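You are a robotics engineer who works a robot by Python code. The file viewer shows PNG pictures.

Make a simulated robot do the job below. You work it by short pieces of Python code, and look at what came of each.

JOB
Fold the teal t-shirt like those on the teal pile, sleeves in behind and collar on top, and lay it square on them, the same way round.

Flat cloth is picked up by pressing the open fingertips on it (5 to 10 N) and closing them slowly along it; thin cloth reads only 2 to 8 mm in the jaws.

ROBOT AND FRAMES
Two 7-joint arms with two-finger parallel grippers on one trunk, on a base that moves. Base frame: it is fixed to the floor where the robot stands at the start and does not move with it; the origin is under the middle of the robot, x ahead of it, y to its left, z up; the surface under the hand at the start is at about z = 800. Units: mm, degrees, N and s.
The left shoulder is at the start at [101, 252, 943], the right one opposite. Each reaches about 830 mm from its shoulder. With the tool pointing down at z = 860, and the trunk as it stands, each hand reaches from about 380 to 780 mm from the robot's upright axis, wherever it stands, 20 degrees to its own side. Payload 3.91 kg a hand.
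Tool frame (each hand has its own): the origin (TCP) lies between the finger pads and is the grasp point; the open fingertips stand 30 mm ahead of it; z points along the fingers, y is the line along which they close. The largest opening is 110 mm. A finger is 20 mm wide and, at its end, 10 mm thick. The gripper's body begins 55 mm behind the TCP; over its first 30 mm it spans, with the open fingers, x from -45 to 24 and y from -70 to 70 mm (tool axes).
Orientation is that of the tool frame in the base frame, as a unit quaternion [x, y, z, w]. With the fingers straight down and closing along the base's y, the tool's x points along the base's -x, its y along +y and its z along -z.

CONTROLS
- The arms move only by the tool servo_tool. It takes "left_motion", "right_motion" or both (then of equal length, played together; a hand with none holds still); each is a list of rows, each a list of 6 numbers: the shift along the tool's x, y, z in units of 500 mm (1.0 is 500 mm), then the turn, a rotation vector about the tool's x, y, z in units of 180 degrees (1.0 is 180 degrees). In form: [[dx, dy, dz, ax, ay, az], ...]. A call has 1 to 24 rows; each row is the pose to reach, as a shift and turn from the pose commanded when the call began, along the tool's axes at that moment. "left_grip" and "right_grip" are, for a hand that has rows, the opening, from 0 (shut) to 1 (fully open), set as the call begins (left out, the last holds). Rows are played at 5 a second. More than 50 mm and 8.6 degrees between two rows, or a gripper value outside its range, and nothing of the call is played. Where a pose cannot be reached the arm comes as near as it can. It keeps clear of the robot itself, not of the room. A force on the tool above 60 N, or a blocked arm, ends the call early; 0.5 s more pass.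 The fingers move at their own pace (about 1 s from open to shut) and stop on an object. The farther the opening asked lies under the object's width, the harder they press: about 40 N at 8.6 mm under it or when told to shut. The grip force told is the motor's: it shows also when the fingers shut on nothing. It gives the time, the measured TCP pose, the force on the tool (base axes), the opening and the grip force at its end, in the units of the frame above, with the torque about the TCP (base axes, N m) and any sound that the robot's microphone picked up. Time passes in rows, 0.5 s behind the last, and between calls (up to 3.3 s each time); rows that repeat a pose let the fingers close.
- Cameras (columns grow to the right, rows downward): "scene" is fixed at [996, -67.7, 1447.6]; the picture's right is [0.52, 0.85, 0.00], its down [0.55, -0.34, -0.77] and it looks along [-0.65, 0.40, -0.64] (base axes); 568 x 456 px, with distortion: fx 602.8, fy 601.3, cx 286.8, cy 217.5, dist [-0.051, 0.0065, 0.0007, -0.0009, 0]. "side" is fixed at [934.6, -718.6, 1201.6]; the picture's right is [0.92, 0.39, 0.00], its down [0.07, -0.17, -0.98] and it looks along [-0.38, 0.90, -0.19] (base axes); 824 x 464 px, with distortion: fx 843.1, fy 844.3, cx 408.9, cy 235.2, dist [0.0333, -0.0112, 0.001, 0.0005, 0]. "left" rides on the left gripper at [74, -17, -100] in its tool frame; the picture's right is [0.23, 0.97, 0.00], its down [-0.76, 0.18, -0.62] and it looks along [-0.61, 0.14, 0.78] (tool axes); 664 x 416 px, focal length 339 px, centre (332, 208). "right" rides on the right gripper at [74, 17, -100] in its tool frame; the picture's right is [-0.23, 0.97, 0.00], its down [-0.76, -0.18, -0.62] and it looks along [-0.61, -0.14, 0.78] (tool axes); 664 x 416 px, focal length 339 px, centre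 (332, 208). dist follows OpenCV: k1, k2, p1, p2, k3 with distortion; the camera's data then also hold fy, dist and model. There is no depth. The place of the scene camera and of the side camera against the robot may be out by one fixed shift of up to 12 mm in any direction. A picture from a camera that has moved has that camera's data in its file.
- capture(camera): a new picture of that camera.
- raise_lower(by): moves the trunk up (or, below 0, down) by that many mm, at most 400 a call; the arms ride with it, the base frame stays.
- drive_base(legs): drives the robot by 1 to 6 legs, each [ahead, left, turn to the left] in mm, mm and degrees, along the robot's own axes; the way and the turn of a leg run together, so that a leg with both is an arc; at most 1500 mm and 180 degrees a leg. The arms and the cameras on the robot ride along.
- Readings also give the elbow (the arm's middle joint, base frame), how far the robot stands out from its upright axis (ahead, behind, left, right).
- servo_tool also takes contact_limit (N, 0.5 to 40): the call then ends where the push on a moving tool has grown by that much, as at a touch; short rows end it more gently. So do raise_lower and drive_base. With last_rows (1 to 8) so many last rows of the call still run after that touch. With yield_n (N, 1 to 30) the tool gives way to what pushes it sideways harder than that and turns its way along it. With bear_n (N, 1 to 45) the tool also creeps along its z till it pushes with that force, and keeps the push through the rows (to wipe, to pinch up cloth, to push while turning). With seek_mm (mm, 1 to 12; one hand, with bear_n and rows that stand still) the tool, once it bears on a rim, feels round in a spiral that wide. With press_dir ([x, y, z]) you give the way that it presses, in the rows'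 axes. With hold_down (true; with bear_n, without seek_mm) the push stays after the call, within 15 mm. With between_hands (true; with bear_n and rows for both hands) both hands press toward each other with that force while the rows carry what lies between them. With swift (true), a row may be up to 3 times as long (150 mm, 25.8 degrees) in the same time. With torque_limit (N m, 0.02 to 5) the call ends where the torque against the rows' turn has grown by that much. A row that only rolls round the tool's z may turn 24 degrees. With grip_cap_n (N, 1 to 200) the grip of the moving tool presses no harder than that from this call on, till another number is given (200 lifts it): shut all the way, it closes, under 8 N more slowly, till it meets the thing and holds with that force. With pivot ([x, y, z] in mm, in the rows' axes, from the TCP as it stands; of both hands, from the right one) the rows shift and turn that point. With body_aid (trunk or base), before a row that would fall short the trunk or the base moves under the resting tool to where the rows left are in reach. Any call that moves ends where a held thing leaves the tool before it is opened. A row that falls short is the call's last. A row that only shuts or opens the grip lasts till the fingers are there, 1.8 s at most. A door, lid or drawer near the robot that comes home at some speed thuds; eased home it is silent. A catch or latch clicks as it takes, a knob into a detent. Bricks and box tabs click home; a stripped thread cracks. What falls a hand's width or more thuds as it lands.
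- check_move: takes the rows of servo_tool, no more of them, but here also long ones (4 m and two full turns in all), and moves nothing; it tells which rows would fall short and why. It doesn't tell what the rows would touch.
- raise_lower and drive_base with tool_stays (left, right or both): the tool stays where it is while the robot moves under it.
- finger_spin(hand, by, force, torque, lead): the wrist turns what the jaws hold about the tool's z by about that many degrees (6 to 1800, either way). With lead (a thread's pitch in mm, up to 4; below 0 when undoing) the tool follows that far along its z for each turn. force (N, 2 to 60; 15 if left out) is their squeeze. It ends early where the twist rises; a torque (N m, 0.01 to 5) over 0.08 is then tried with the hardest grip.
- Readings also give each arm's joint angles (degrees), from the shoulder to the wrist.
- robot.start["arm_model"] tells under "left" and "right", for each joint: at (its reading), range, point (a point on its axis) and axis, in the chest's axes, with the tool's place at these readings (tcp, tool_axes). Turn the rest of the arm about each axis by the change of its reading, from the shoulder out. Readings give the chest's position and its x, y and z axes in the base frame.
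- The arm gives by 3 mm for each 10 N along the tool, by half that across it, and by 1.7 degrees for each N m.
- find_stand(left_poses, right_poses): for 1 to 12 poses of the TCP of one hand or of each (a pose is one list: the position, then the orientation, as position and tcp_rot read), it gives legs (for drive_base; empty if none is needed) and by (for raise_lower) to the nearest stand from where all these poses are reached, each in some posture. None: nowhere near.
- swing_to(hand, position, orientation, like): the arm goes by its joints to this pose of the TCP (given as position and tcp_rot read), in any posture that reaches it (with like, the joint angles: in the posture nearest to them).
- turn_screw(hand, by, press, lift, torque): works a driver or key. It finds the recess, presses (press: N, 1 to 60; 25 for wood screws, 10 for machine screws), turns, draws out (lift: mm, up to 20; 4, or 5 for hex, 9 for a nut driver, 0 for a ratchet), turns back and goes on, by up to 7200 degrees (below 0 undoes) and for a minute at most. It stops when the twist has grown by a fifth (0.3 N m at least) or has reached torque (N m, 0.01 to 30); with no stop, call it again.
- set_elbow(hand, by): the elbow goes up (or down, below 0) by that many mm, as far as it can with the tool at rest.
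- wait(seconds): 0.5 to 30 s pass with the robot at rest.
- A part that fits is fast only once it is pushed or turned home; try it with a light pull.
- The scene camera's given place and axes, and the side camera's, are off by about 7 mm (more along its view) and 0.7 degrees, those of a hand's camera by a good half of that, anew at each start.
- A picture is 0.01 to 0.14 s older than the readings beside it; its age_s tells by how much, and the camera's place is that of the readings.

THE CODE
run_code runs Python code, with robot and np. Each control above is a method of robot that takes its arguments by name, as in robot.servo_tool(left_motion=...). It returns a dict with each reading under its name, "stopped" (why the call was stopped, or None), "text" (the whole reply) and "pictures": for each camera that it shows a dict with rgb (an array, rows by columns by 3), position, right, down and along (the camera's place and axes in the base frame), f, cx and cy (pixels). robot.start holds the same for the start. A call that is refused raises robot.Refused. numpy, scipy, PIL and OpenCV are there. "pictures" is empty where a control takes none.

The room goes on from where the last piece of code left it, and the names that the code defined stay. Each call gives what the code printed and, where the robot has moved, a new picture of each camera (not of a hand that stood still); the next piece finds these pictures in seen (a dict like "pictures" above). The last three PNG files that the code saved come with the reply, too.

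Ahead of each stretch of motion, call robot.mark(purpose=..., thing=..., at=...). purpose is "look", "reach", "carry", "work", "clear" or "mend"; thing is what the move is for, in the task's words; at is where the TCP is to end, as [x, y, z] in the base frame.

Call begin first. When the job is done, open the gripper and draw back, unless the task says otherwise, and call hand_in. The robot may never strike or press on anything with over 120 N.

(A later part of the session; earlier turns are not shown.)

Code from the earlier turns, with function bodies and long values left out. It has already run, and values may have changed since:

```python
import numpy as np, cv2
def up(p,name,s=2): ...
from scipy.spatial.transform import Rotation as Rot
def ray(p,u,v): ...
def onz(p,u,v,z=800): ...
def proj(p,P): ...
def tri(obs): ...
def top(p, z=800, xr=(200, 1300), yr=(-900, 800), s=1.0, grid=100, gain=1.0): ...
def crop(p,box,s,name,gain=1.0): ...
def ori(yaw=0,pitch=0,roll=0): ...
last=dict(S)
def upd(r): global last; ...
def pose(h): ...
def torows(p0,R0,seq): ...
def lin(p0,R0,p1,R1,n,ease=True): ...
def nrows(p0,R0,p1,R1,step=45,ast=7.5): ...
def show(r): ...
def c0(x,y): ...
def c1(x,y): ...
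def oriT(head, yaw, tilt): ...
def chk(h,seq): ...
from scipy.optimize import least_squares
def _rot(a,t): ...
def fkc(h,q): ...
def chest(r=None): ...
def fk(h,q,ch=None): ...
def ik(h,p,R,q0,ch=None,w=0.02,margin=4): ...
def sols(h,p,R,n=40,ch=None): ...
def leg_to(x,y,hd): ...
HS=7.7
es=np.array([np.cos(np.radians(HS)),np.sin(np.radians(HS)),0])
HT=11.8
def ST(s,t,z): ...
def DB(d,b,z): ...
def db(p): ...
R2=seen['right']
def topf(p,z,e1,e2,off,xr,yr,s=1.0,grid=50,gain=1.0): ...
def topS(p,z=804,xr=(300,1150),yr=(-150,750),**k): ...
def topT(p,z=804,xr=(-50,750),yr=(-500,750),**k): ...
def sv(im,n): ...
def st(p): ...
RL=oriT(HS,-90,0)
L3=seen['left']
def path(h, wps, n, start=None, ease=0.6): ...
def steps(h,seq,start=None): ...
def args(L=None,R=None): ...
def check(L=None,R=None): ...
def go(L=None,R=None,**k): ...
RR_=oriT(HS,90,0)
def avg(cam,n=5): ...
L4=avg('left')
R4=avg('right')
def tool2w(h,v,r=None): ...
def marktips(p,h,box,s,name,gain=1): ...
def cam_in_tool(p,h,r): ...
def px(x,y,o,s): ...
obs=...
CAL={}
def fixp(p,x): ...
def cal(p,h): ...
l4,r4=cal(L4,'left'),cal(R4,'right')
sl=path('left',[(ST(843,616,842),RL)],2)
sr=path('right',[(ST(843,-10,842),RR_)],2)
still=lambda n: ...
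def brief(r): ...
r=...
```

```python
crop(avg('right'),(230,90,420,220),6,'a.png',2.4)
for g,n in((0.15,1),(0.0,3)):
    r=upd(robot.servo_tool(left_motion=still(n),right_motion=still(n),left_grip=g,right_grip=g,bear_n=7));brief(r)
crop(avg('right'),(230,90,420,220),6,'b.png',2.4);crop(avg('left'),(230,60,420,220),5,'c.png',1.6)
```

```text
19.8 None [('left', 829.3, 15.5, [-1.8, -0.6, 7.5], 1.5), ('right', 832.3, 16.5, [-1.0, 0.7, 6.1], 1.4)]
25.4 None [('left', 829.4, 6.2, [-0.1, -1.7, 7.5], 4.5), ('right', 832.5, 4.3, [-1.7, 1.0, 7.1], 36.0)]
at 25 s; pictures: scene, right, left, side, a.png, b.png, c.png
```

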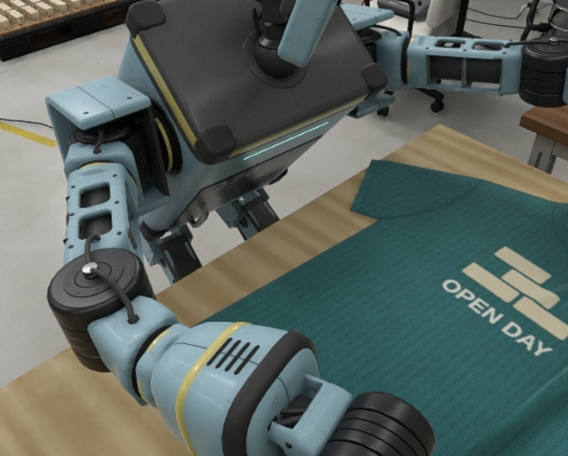

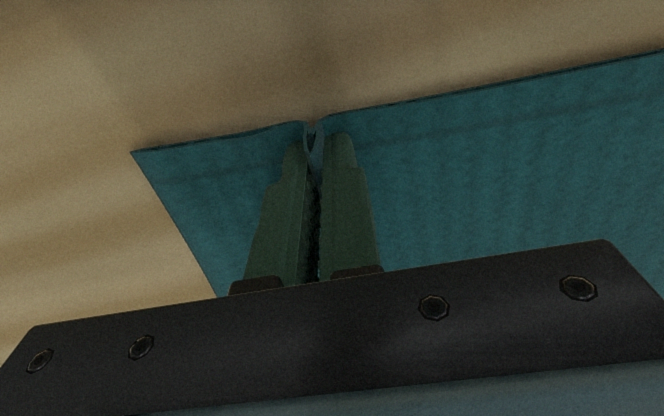

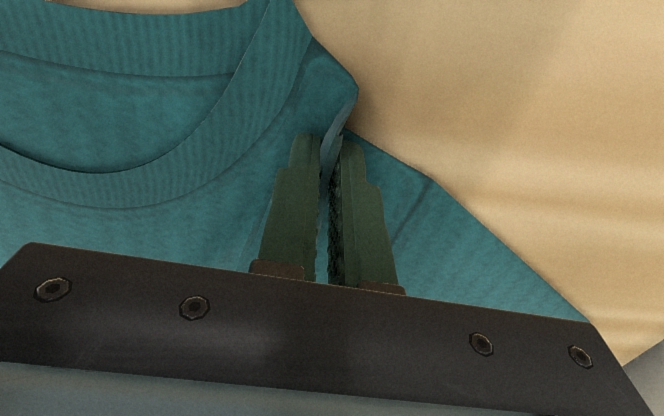

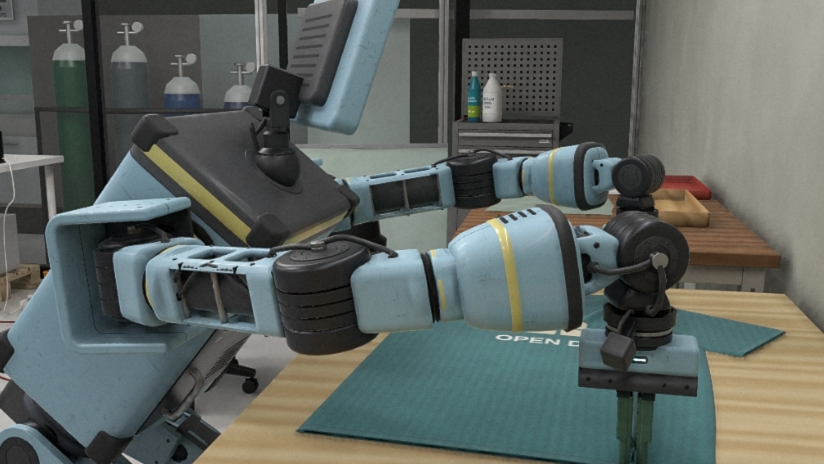

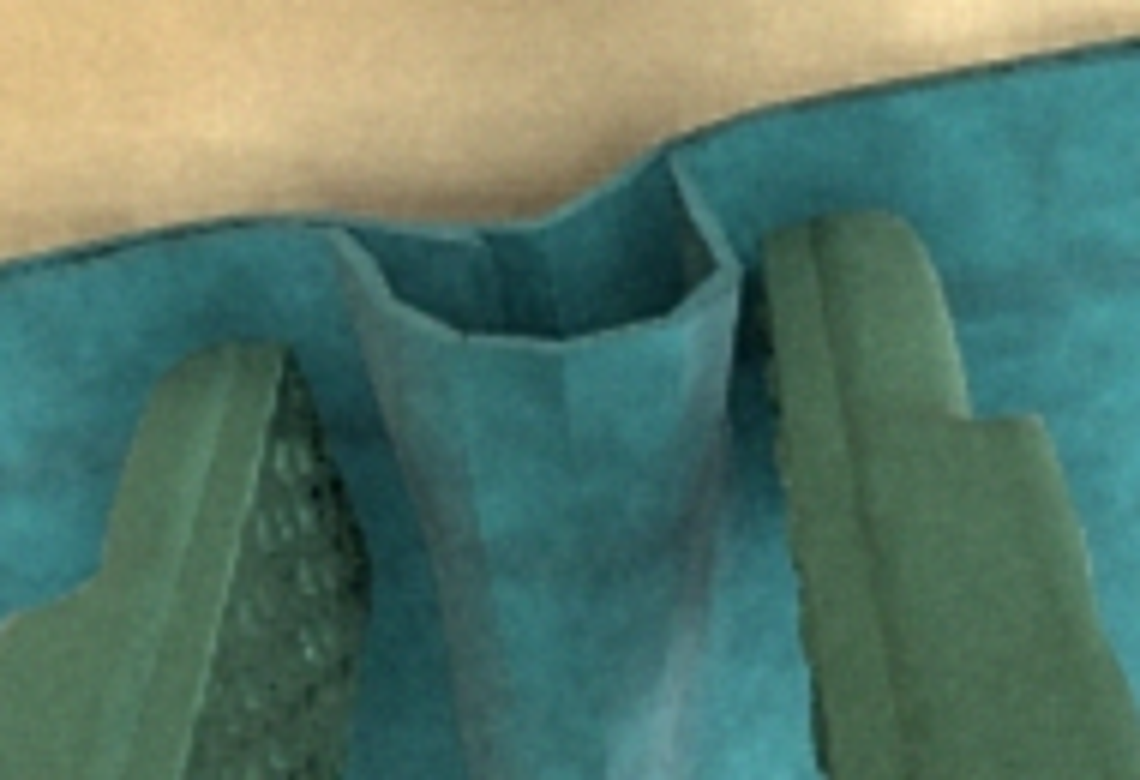

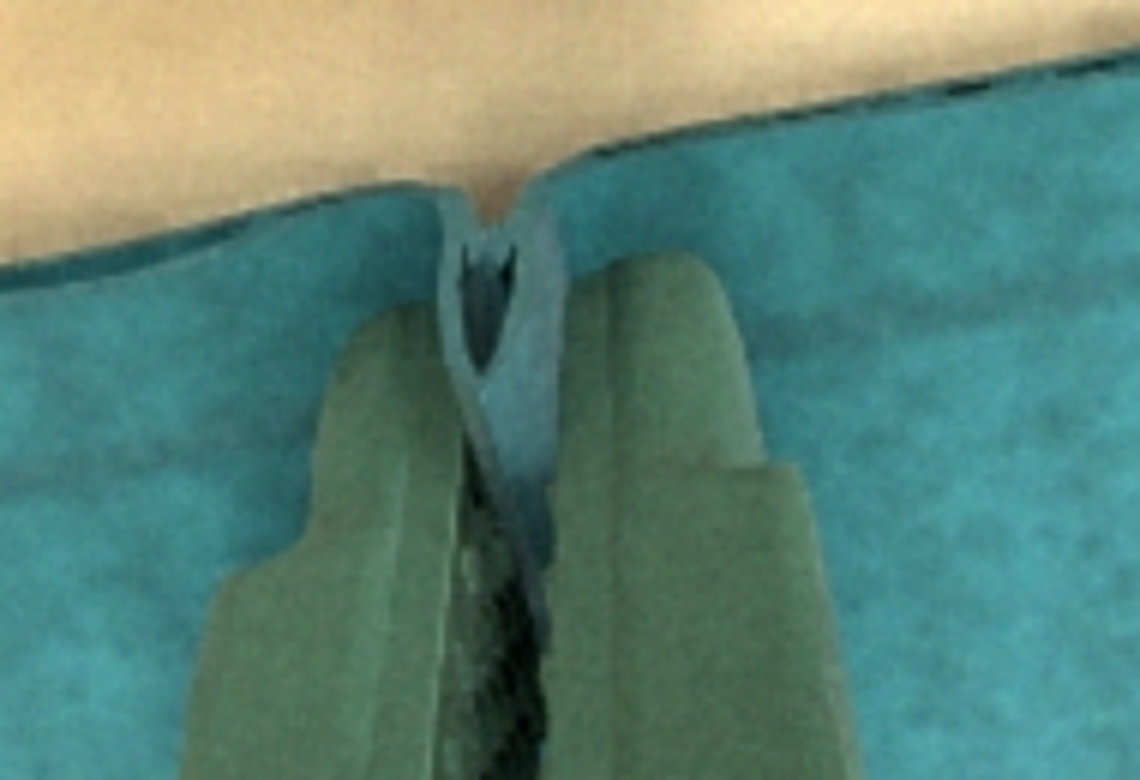

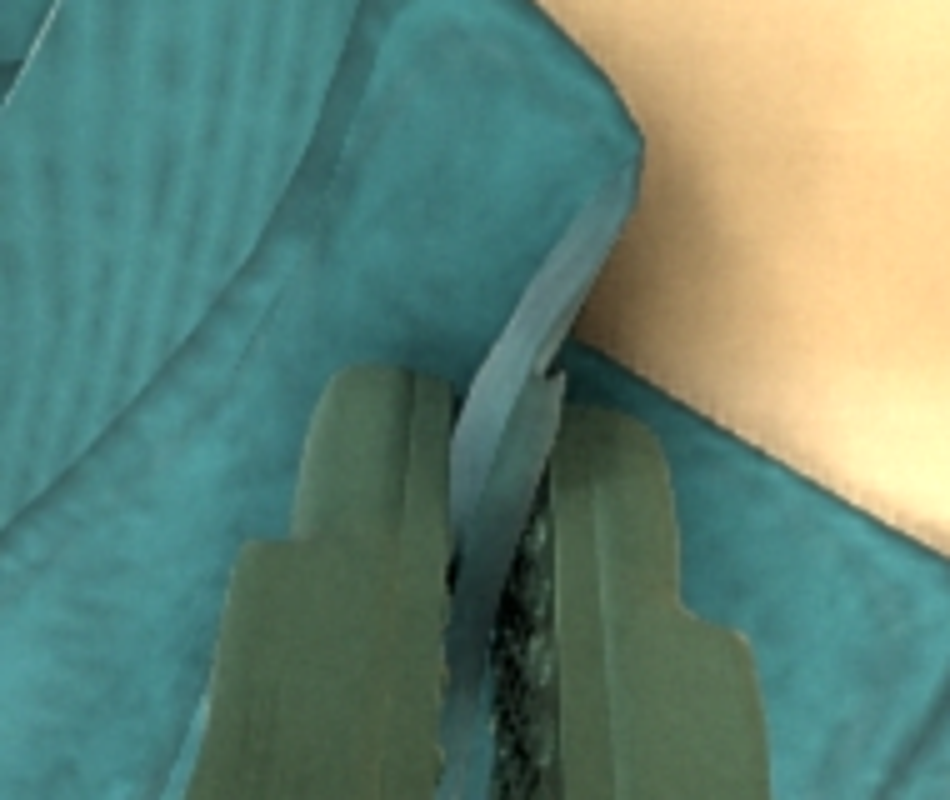

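```python
pL,pR=pose('left')[0],pose('right')[0]
print(st(pL),st(pR),np.linalg.norm(pL-pR))
W1=np.linalg.norm((pL-pR)[:2]);print(db(pL),db(pR))
def both(c,hd,tilt,W=None,dz=(0,0)):
    # c: middle between the hands; hd: heading normal to the held line
    W=W or W1;e=np.array([-np.sin(np.radians(hd)),np.cos(np.radians(hd)),0])
    return (c+e*W/2+[0,0,dz[0]],oriT(hd,-90,tilt)),(c-e*W/2+[0,0,dz[1]],oriT(hd,90,tilt))
def paths(wps,n,ease=.6):
    return path('left',[w[0] for w in wps],n,ease=ease),path('right',[w[1] for w in wps],n,ease=ease)
DZ=(-1.5,1.5)
w1=[both(ST(843,303,880),HS,2,dz=DZ),both(ST(858,303,1000),HS,25,dz=DZ)]
w2=[both(ST(880,303,1150),HS,55,dz=DZ),both(ST(900,303,1315),HS,85,dz=DZ)]
w3=[both(DB(400,248,1180),9,62),both(DB(270,248,1030),10,38),both(DB(195,248,920),10.5,15)]
check(*paths(w1+w2+w3,24,ease=0))
sl,sr=paths(w1,9);print(steps('left',sl))
robot.mark(purpose="work",thing="teal t-shirt: lift it by the far fold line to turn it face down",at=list(w2[-1][1][0]))
r=go(sl,sr,left_grip=0,right_grip=0)
```

```text
[842.2 616.3 829.4] [843.1  -9.6 832.5] 625.879109732862
[489.08161946 554.52741152 829.4       ] [445.28157228 -69.80952144 832.5       ]
[(np.float64(56.8), np.float64(7.6)), (np.float64(55.4), np.float64(7.5))] every row is in reach
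(np.float64(24.4), np.float64(4.5))
stopped None t 27.6
left [769.5, 723.7, 993.7] [0.644, 0.734, 0.164, 0.14] F [-0.1, -0.8, -0.7] w 4.0 gf 39.6 q [152.1, 34.6, -90.5, 62.5, 89.2, -88.1, -62.5] el [414.1, 793.1, 1056.0]
right [851.2, 104.9, 997.4] [0.736, -0.642, 0.143, -0.164] F [-1.1, 0.4, -0.9] w 4.2 gf 35.5 q [146.7, 36.5, -78.8, 62.1, 81.6, -93.2, -65.2] el [528.9, -42.0, 1034.1]
[107.5, 334.0, 8.1] [189.1, 341.9, 954.1] [-202.0, 313.0]
at 28 s; pictures: scene, right, left, side
```

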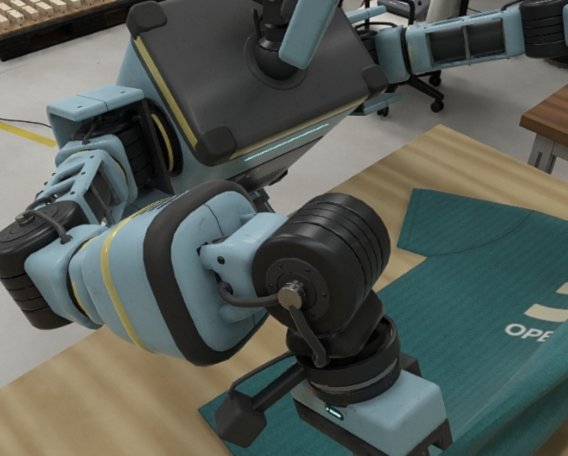

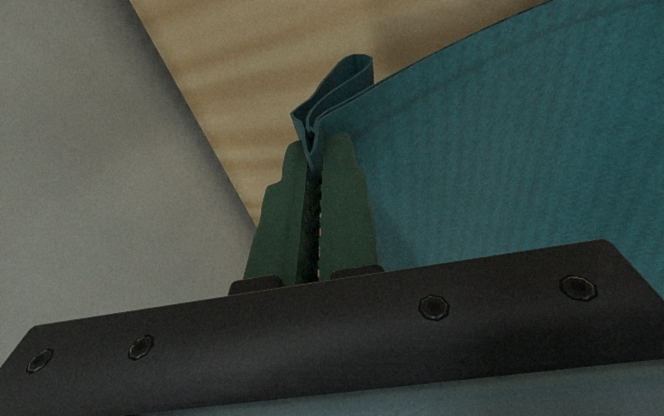

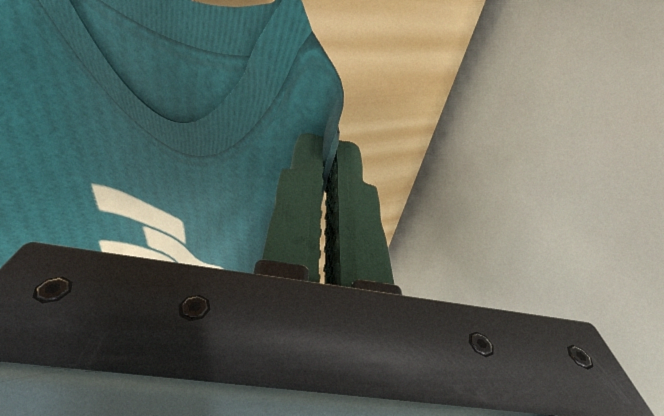

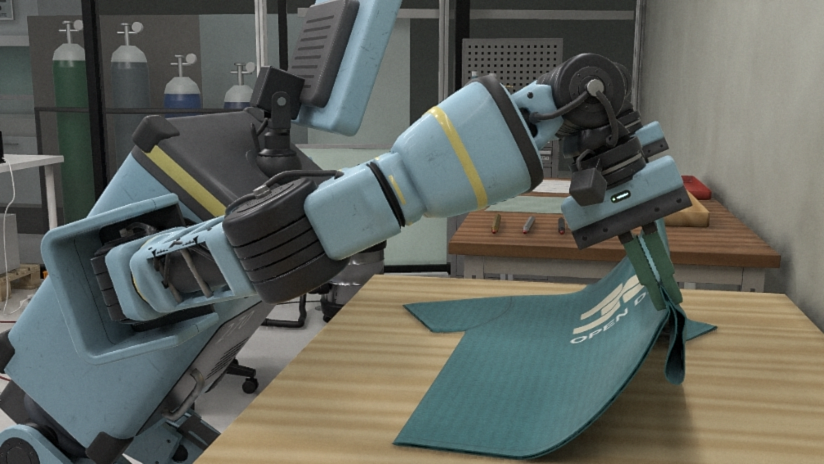

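```python
W1=632
w2=[both(ST(880,303,1150),HS,55,dz=DZ),both(ST(900,303,1315),HS,85,dz=DZ)]
sl,sr=paths(w2,14);print(steps('left',sl))
r=go(sl,sr)
```

```text
(np.float64(29.9), np.float64(5.6))
stopped None t 31.6
left [809.7, 733.6, 1313.9] [0.488, 0.554, 0.507, 0.444] F [-0.1, -1.9, -1.0] w 3.7 gf 40.0 q [158.7, 26.6, -63.9, 49.3, 53.7, -57.4, -68.4] el [413.1, 752.9, 1107.9]
right [893.8, 109.0, 1316.3] [0.555, -0.486, 0.445, -0.507] F [-4.2, 0.6, -1.9] w 4.2 gf 35.8 q [159.4, 27.9, -64.5, 47.8, 55.5, -56.6, -70.6] el [512.1, -1.8, 1109.0]
[107.5, 334.0, 8.1] [189.0, 342.1, 954.8] [-202.0, 313.0]
at 32 s; pictures: scene, right, left, side
```

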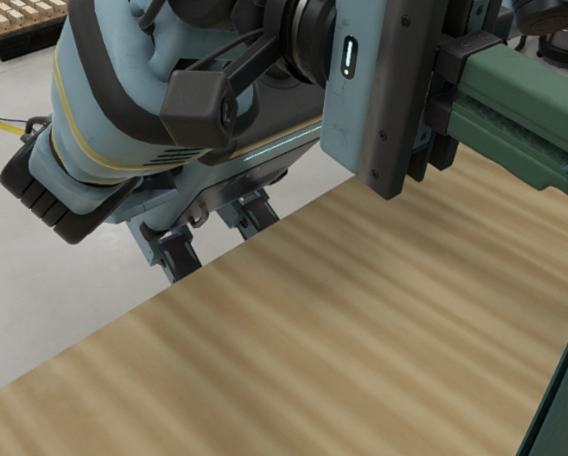

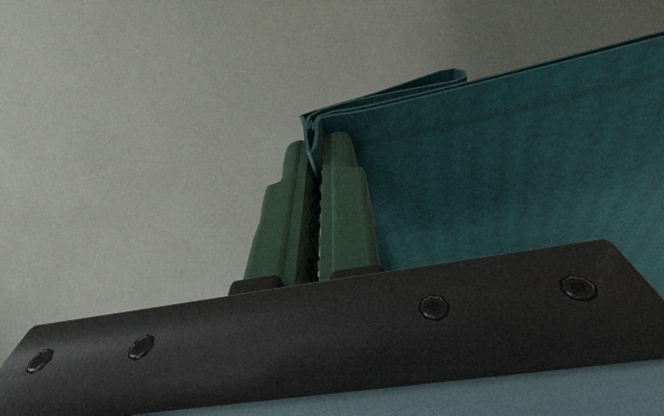

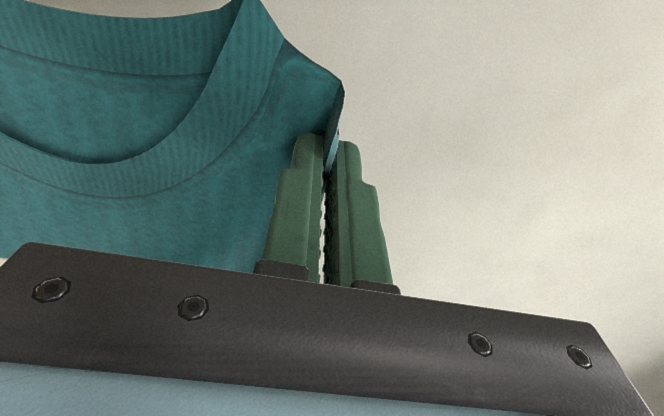

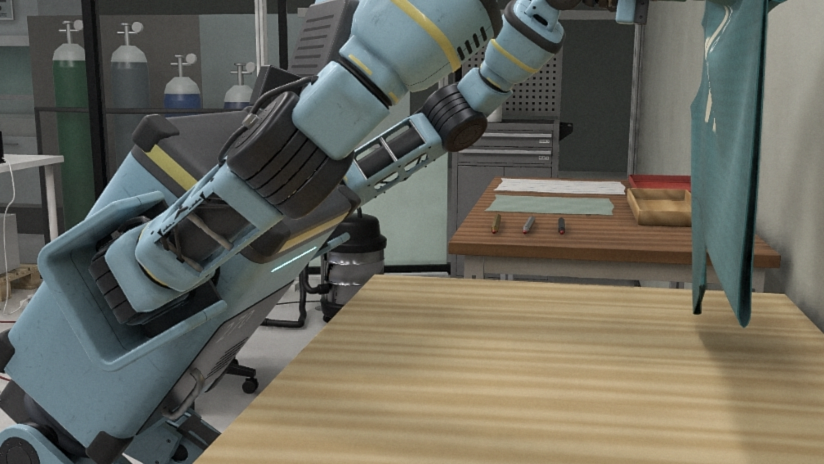

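```python
sdp=avg('side',3);crop(sdp,(620,0,824,400),3,'a.png',1.3)
print(db(pose('left')[0]),db(pose('right')[0]))
for uv in((696,314),(745,326)):
    rr=ray(sdp,*uv);o=sdp['position'];k=(915-es@o)/(es@rr);print(st(o+k*rr))
w3=[both(DB(490,247,1255),8,75,dz=DZ),both(DB(380,247,1140),8.1,56,dz=DZ),both(DB(270,247,1020),8.1,34,dz=DZ),both(DB(185,247,935),8.1,12,dz=DZ)]
check(*paths(w3,22,ease=.4))
```

```text
[ 547.60722831  552.51666322 1313.9       ] [ 502.20174173  -76.08202576 1316.3       ]
[915.  320.8 882.3]
[ 915.  -166.4 1010. ]
[(np.float64(28.7), np.float64(4.3)), (np.float64(28.5), np.float64(4.3))] every row is in reach
at 33 s; pictures: scene, side, a.png
```

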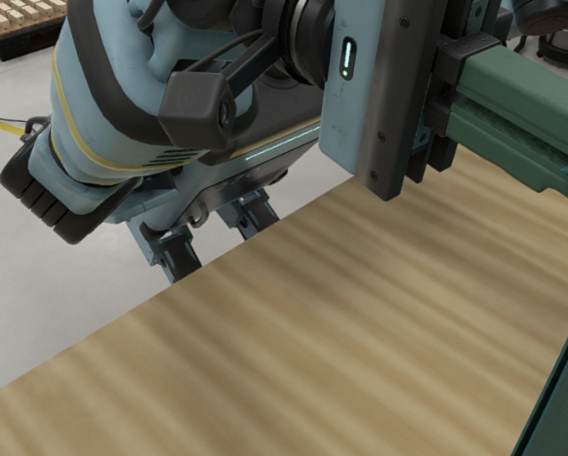

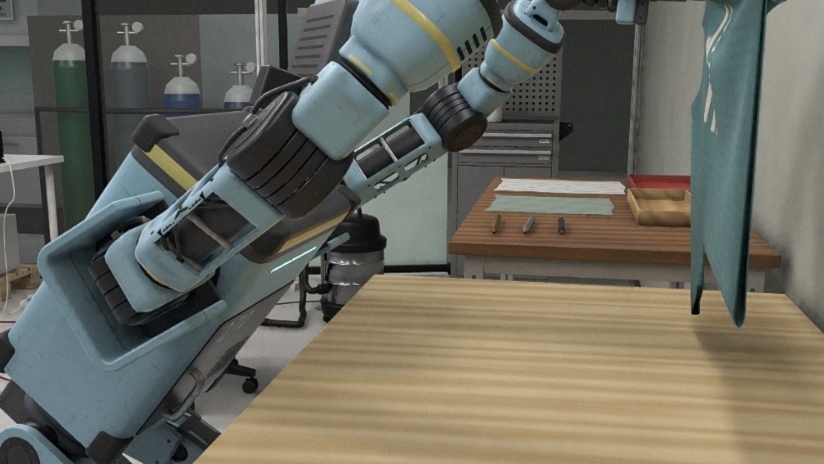

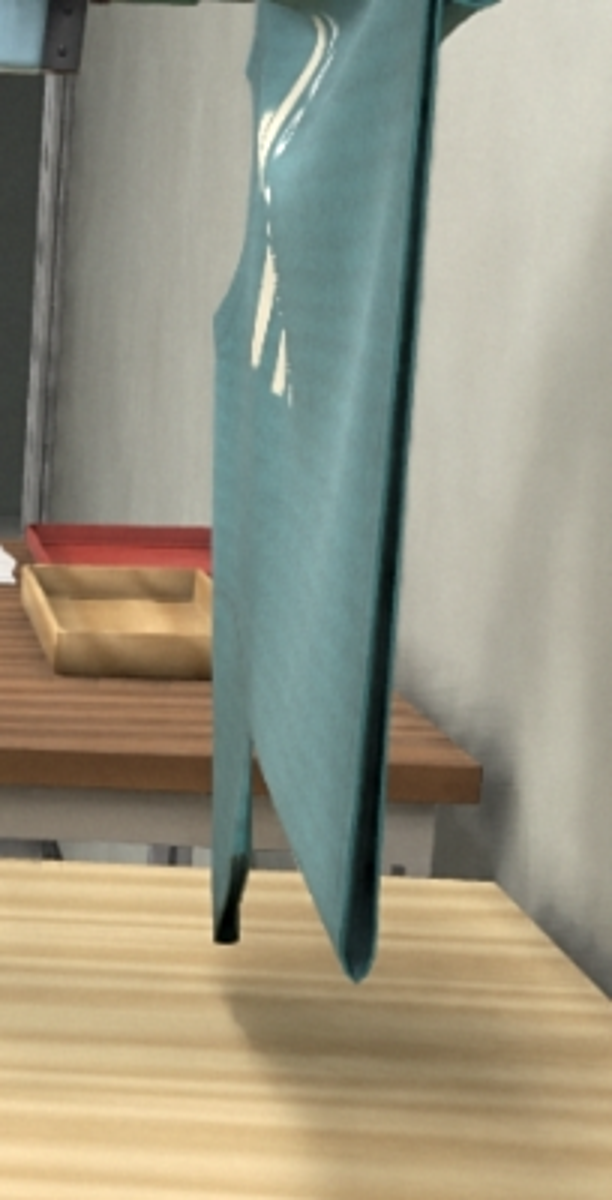

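```python
def F2(dF,zF,tilt,hd=HT,b=245):
    t=np.radians(tilt);return both(DB(dF-30*np.sin(t),b,zF+30*np.cos(t)),hd,tilt,dz=DZ)
w3=[F2(490,1255,75,9.8,241),F2(425,1187,64),F2(300,1060,42)]
sl,sr=paths(w3,16,ease=.5);check(sl,sr)
robot.mark(purpose="work",thing="teal t-shirt: lay it face down, first side folded in",at=list(F2(58,812,25)[1][0]))
r=go(sl,sr)
```

```text
[(np.float64(27.8), np.float64(3.6)), (np.float64(25.0), np.float64(3.4))] every row is in reach
stopped None t 36.4
left [546.4, 686.4, 1080.0] [0.586, 0.725, 0.281, 0.228] F [0.2, -1.4, -0.7] w 3.7 gf 40.4 q [149.8, 56.6, -57.9, 118.3, 84.6, -110.1, -29.3] el [318.0, 879.8, 1030.9]
right [675.6, 68.2, 1084.0] [0.723, -0.589, 0.228, -0.28] F [-1.4, 0.9, -0.9] w 4.2 gf 35.4 q [148.4, 61.2, -60.1, 108.3, 84.7, -100.7, -49.0] el [442.0, -160.1, 1017.8]
[107.5, 334.0, 8.1] [188.8, 342.2, 954.8] [-202.0, 313.0]
at 36 s; pictures: scene, right, left, side
```

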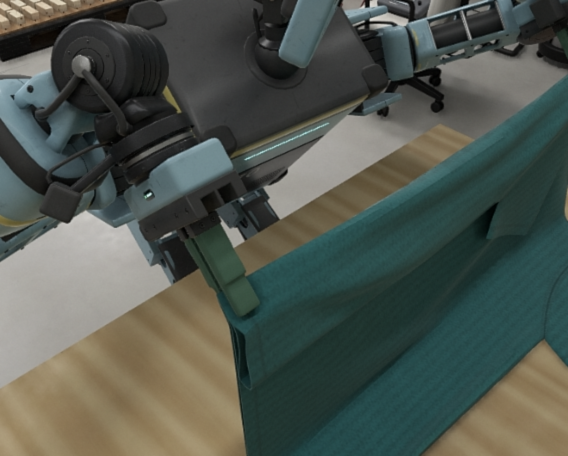

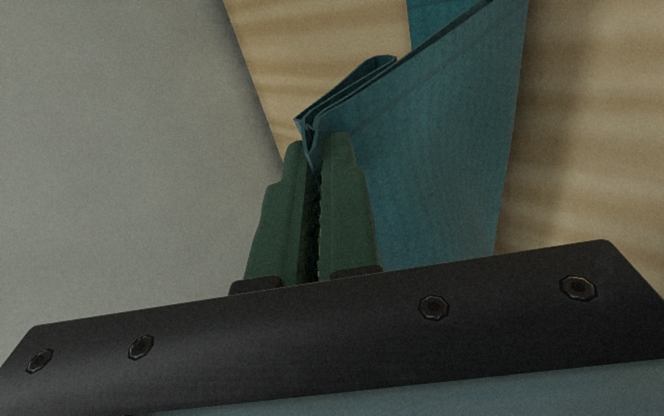

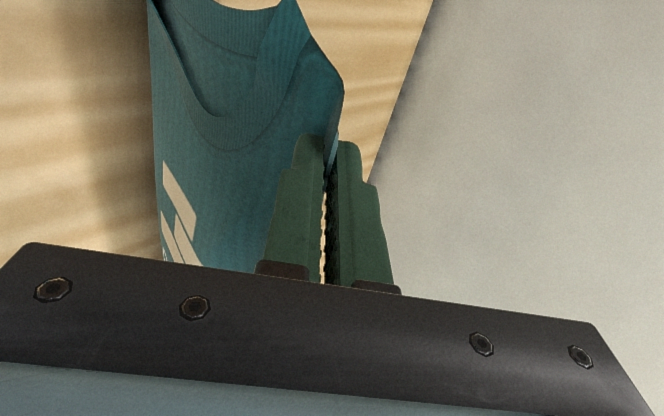

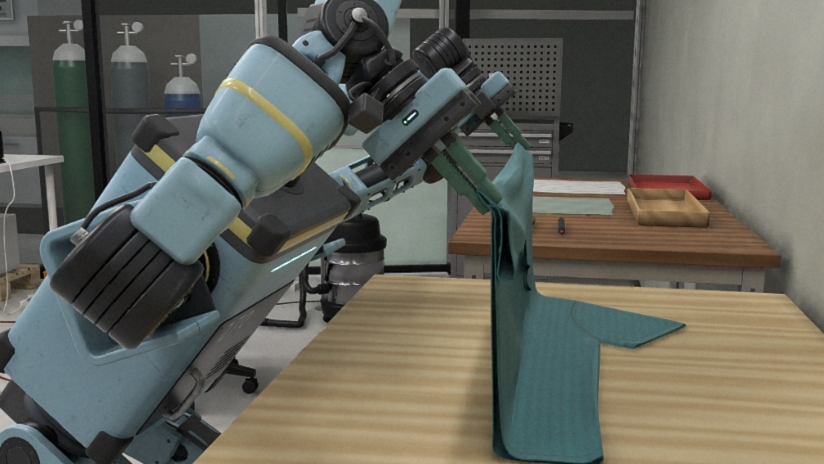

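```python
g=DB(-400,235,0);lg=leg_to(g[0],g[1],HT);print(lg)
r=upd(robot.drive_base(legs=[lg],tool_stays='both'));show(r)
print(db(pose('left')[0]),db(pose('right')[0]))
w4=[F2(180,938,32),F2(100,855,27),F2(60,815,25)]
check(*paths(w4,13,ease=.6))
```

```text
[-176.20902138060495, -75.6985485850257, 3.700000000000001]
stopped None t 42.8
left [549.7, 685.6, 1080.2] [0.585, 0.728, 0.278, 0.225] F [0.2, -1.2, -0.7] w 3.7 gf 40.1 q [146.0, 42.7, -65.5, 76.8, 70.5, -92.6, -59.6] el [197.1, 742.8, 1030.8]
right [680.0, 67.4, 1083.6] [0.724, -0.589, 0.228, -0.279] F [-1.7, 0.7, -1.5] w 4.2 gf 34.9 q [147.3, 39.7, -67.4, 76.4, 70.9, -92.1, -57.5] el [385.8, -138.1, 1039.0]
[-52.2, 226.8, 11.3] [30.8, 242.1, 954.7] [-202.0, 313.0]
[ 283.28589675  558.70000204 1080.2       ] [ 284.41285825  -73.08165325 1083.6       ]
[(np.float64(33.6), np.float64(2.0)), (np.float64(33.7), np.float64(2.0))] every row is in reach
at 43 s; pictures: scene, right, left, side
```

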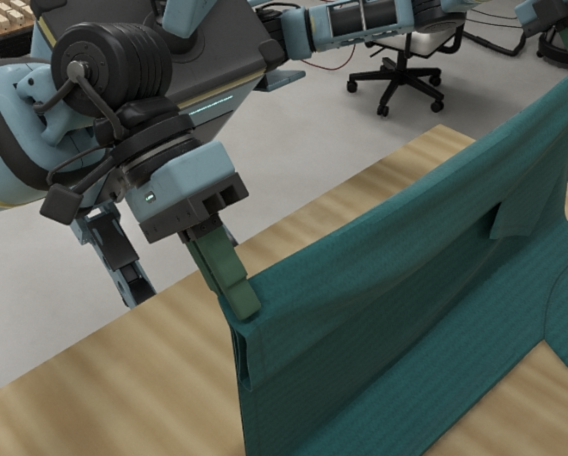

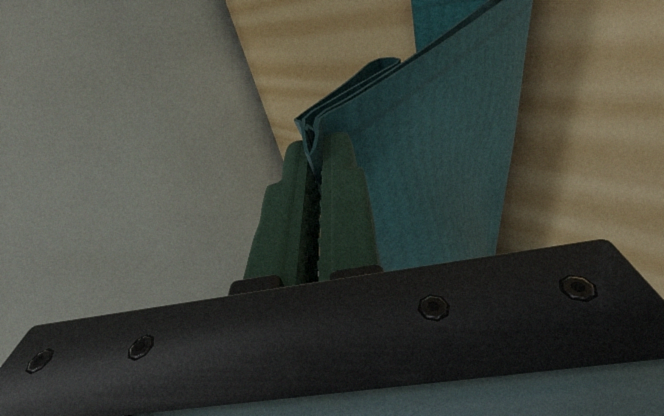

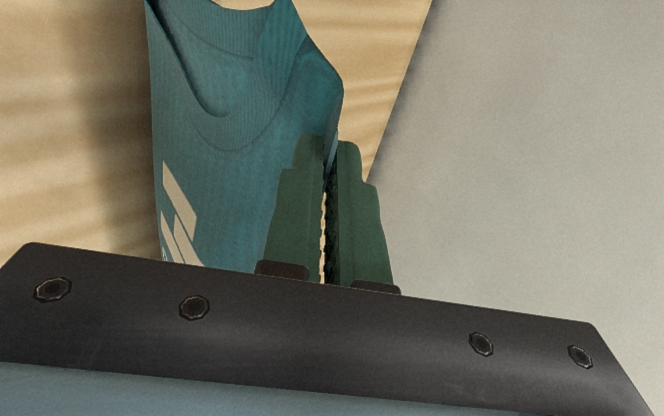

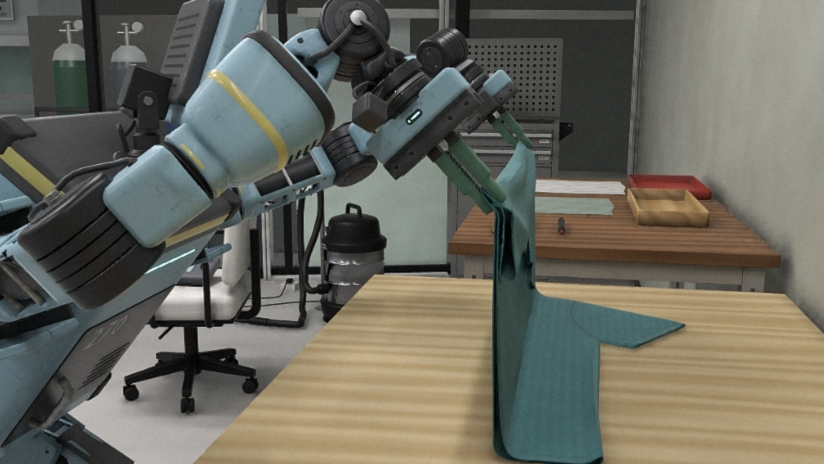

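```python
for tl in(40,34,28):
    w4=[F2(180,940,40),F2(100,858,(40+tl)/2),F2(60,819,tl)]
    sl,sr=paths(w4,14,ease=.7)
    txt=robot.check_move(**args(sl,sr))['text'];print(tl,txt[:160])
    if txt.startswith('every'): break
r=go(sl,sr)
```

```text
40 left hand would fall short: row 13, 14 (row 13: joint 4 at its end (1 is at the shoulder); short by 15.0 mm and 0.0 degrees; the last pose is in reach with the 
34 right hand would fall short: row 14 (row 14: joint 4 at its end (1 is at the shoulder); short by 8.0 mm and 0.0 degrees; the last pose is in reach with the trun
28 every row is in reach
stopped None t 46.5
left [316.9, 639.2, 843.7] [0.611, 0.753, 0.189, 0.152] F [0.2, -0.7, -0.3] w 3.7 gf 40.6 q [123.8, 81.2, -68.1, 140.2, 78.3, -86.9, -31.4] el [8.9, 826.0, 945.0]
right [445.6, 20.3, 847.7] [0.754, -0.612, 0.151, -0.187] F [-1.1, 0.4, -0.3] w 4.2 gf 35.1 q [125.5, 74.7, -68.6, 140.7, 78.2, -90.3, -25.8] el [273.0, -286.2, 945.1]
[-52.3, 226.8, 11.3] [31.2, 242.1, 953.4] [-202.0, 313.0]
at 47 s; pictures: scene, right, left, side
```

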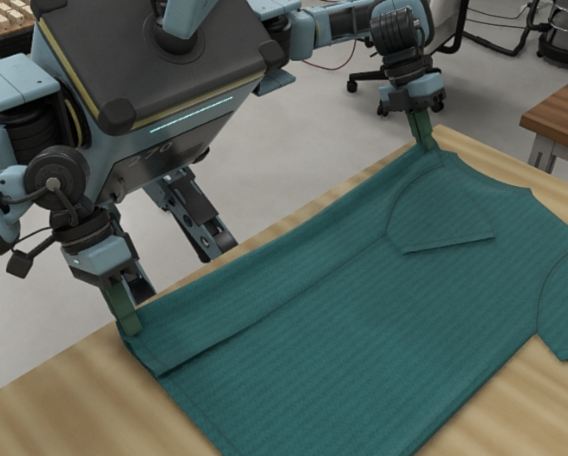

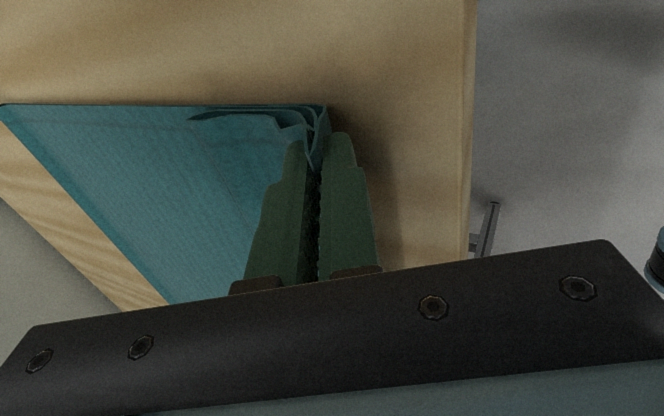

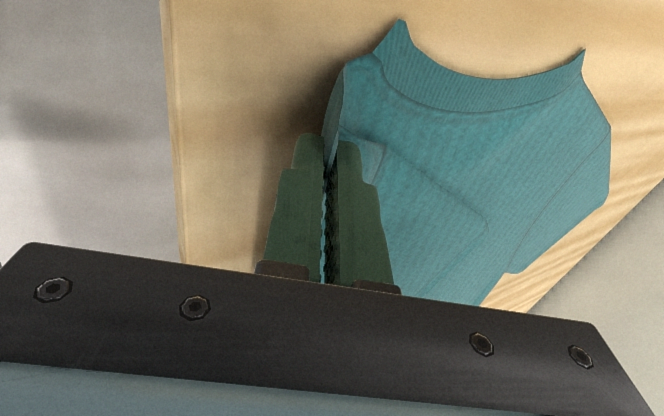

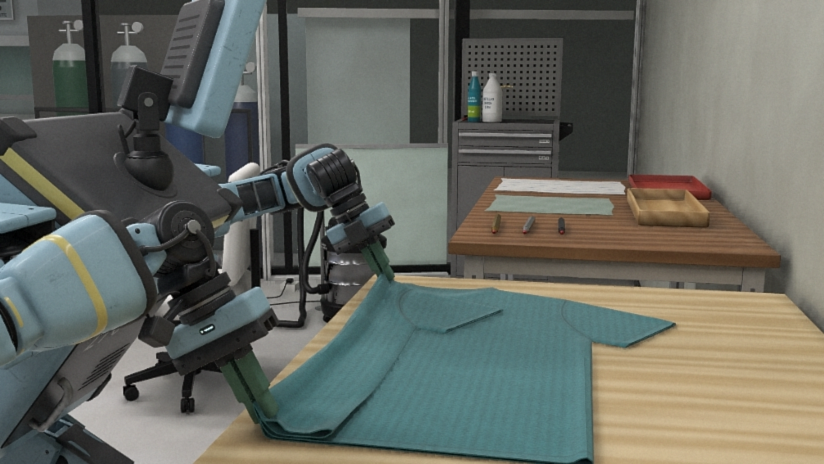

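```python
robot.mark(purpose="clear",thing="teal t-shirt, first side fold",at=list(F2(40,930,5)[1][0]))
a,b=pose('left'),pose('right')
w5=[F2(45,845,20),F2(32,880,10),F2(45,930,5)]
sl,sr=paths(w5,7,ease=.5)
sl=[a,a]+sl;sr=[b,b]+sr
check(sl,sr)
r=go(sl,sr,left_grip=.25,right_grip=.25)
sv(topT(seen['scene'] if 'scene' not in r['pictures'] else r['pictures']['scene'],xr=(-50,650),yr=(-200,750),s=1.3,gain=1.3),'a.png')
```

```text
[(np.float64(22.7), np.float64(4.8)), (np.float64(22.5), np.float64(4.8))] every row is in reach
stopped None t 49.2
left [313.5, 639.7, 958.3] [0.632, 0.774, 0.031, 0.027] F [-0.3, 0.3, -0.1] w 27.7 gf 0.0 q [143.2, 65.0, -68.1, 115.3, 108.1, -115.3, -34.9] el [93.1, 808.0, 992.9]
right [441.6, 19.9, 961.4] [0.775, -0.63, 0.027, -0.035] F [-0.4, 0.3, -0.2] w 27.0 gf 0.1 q [148.1, 61.0, -73.5, 116.1, 110.1, -112.1, -30.2] el [322.0, -239.2, 1010.9]
[-52.3, 226.7, 11.3] [30.8, 242.1, 954.1] [-202.0, 313.0]
at 49 s; pictures: scene, right, left, side, a.png
```

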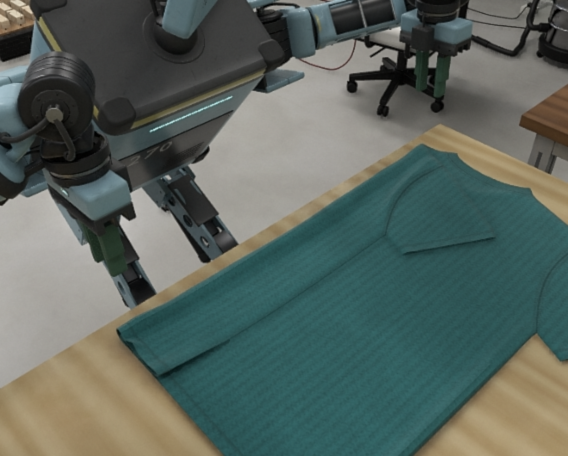

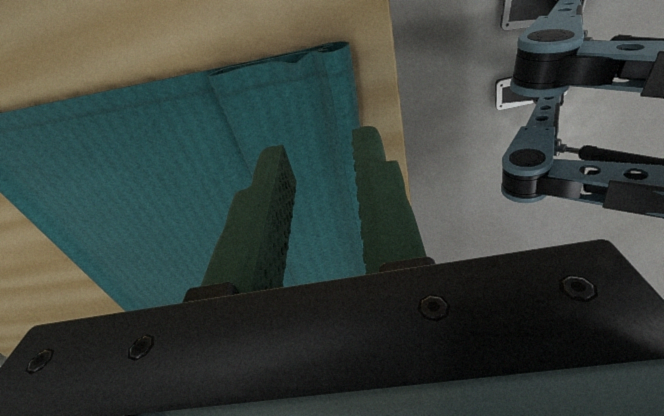

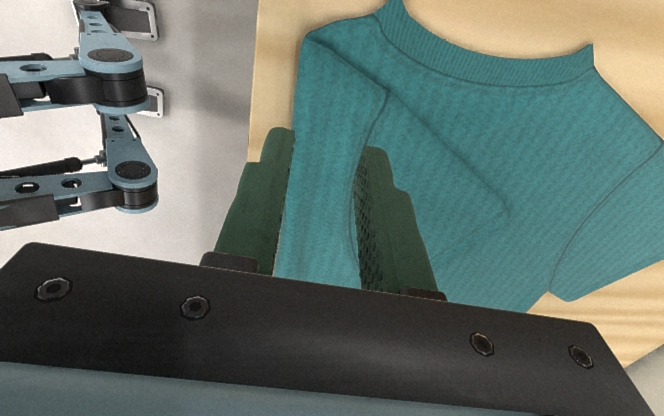

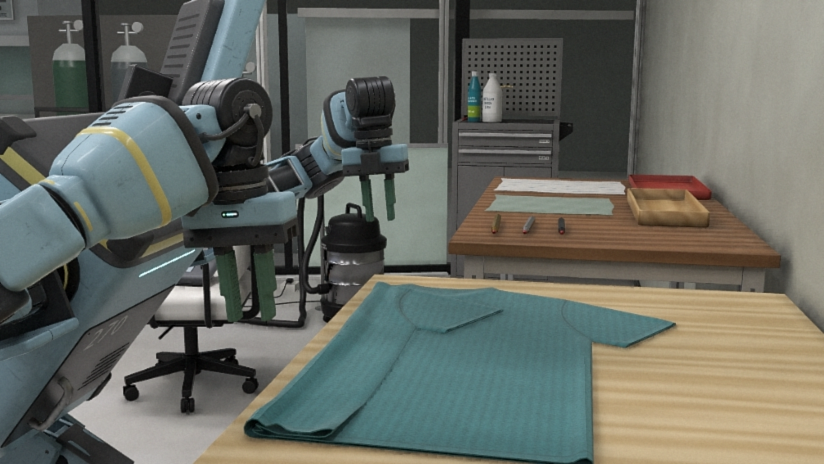

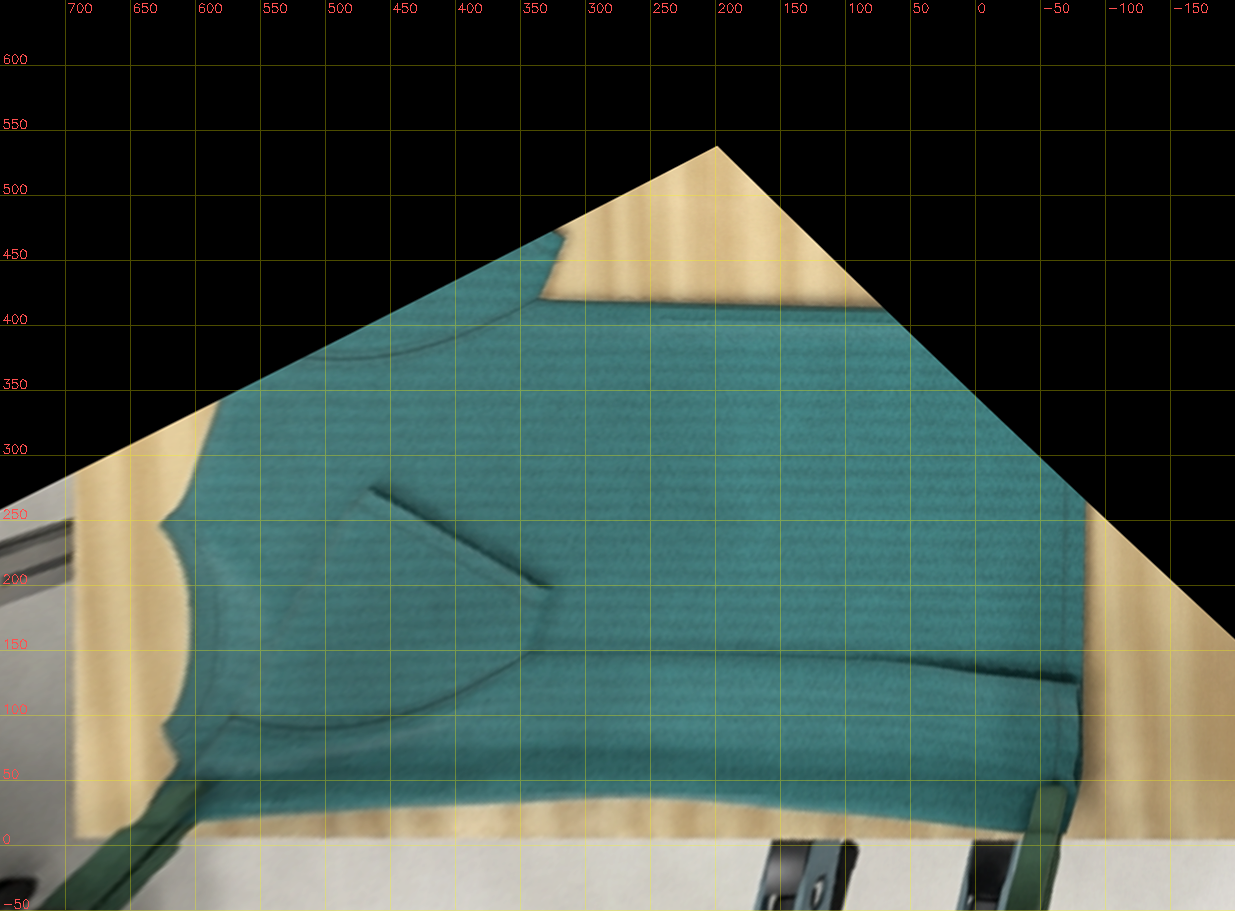

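```python
sc5=avg('scene',3);sd5=avg('side',3);l5=cal(avg('left',3),'left');r5=cal(avg('right',3),'right')
sv(topT(sc5,z=806,xr=(-50,600),yr=(-150,720),s=1.5,gain=1.4),'a.png')
sv(np.hstack([topT(l5,z=804,xr=(-50,650),yr=(250,700),s=1.5),topT(r5,z=806,xr=(-50,650),yr=(-150,250),s=1.5,gain=1.8)]),'b.png')
crop(sd5,(220,260,700,464),3,'c.png',1.3)
```

```text
at 49 s; pictures: a.png, b.png, c.png
```

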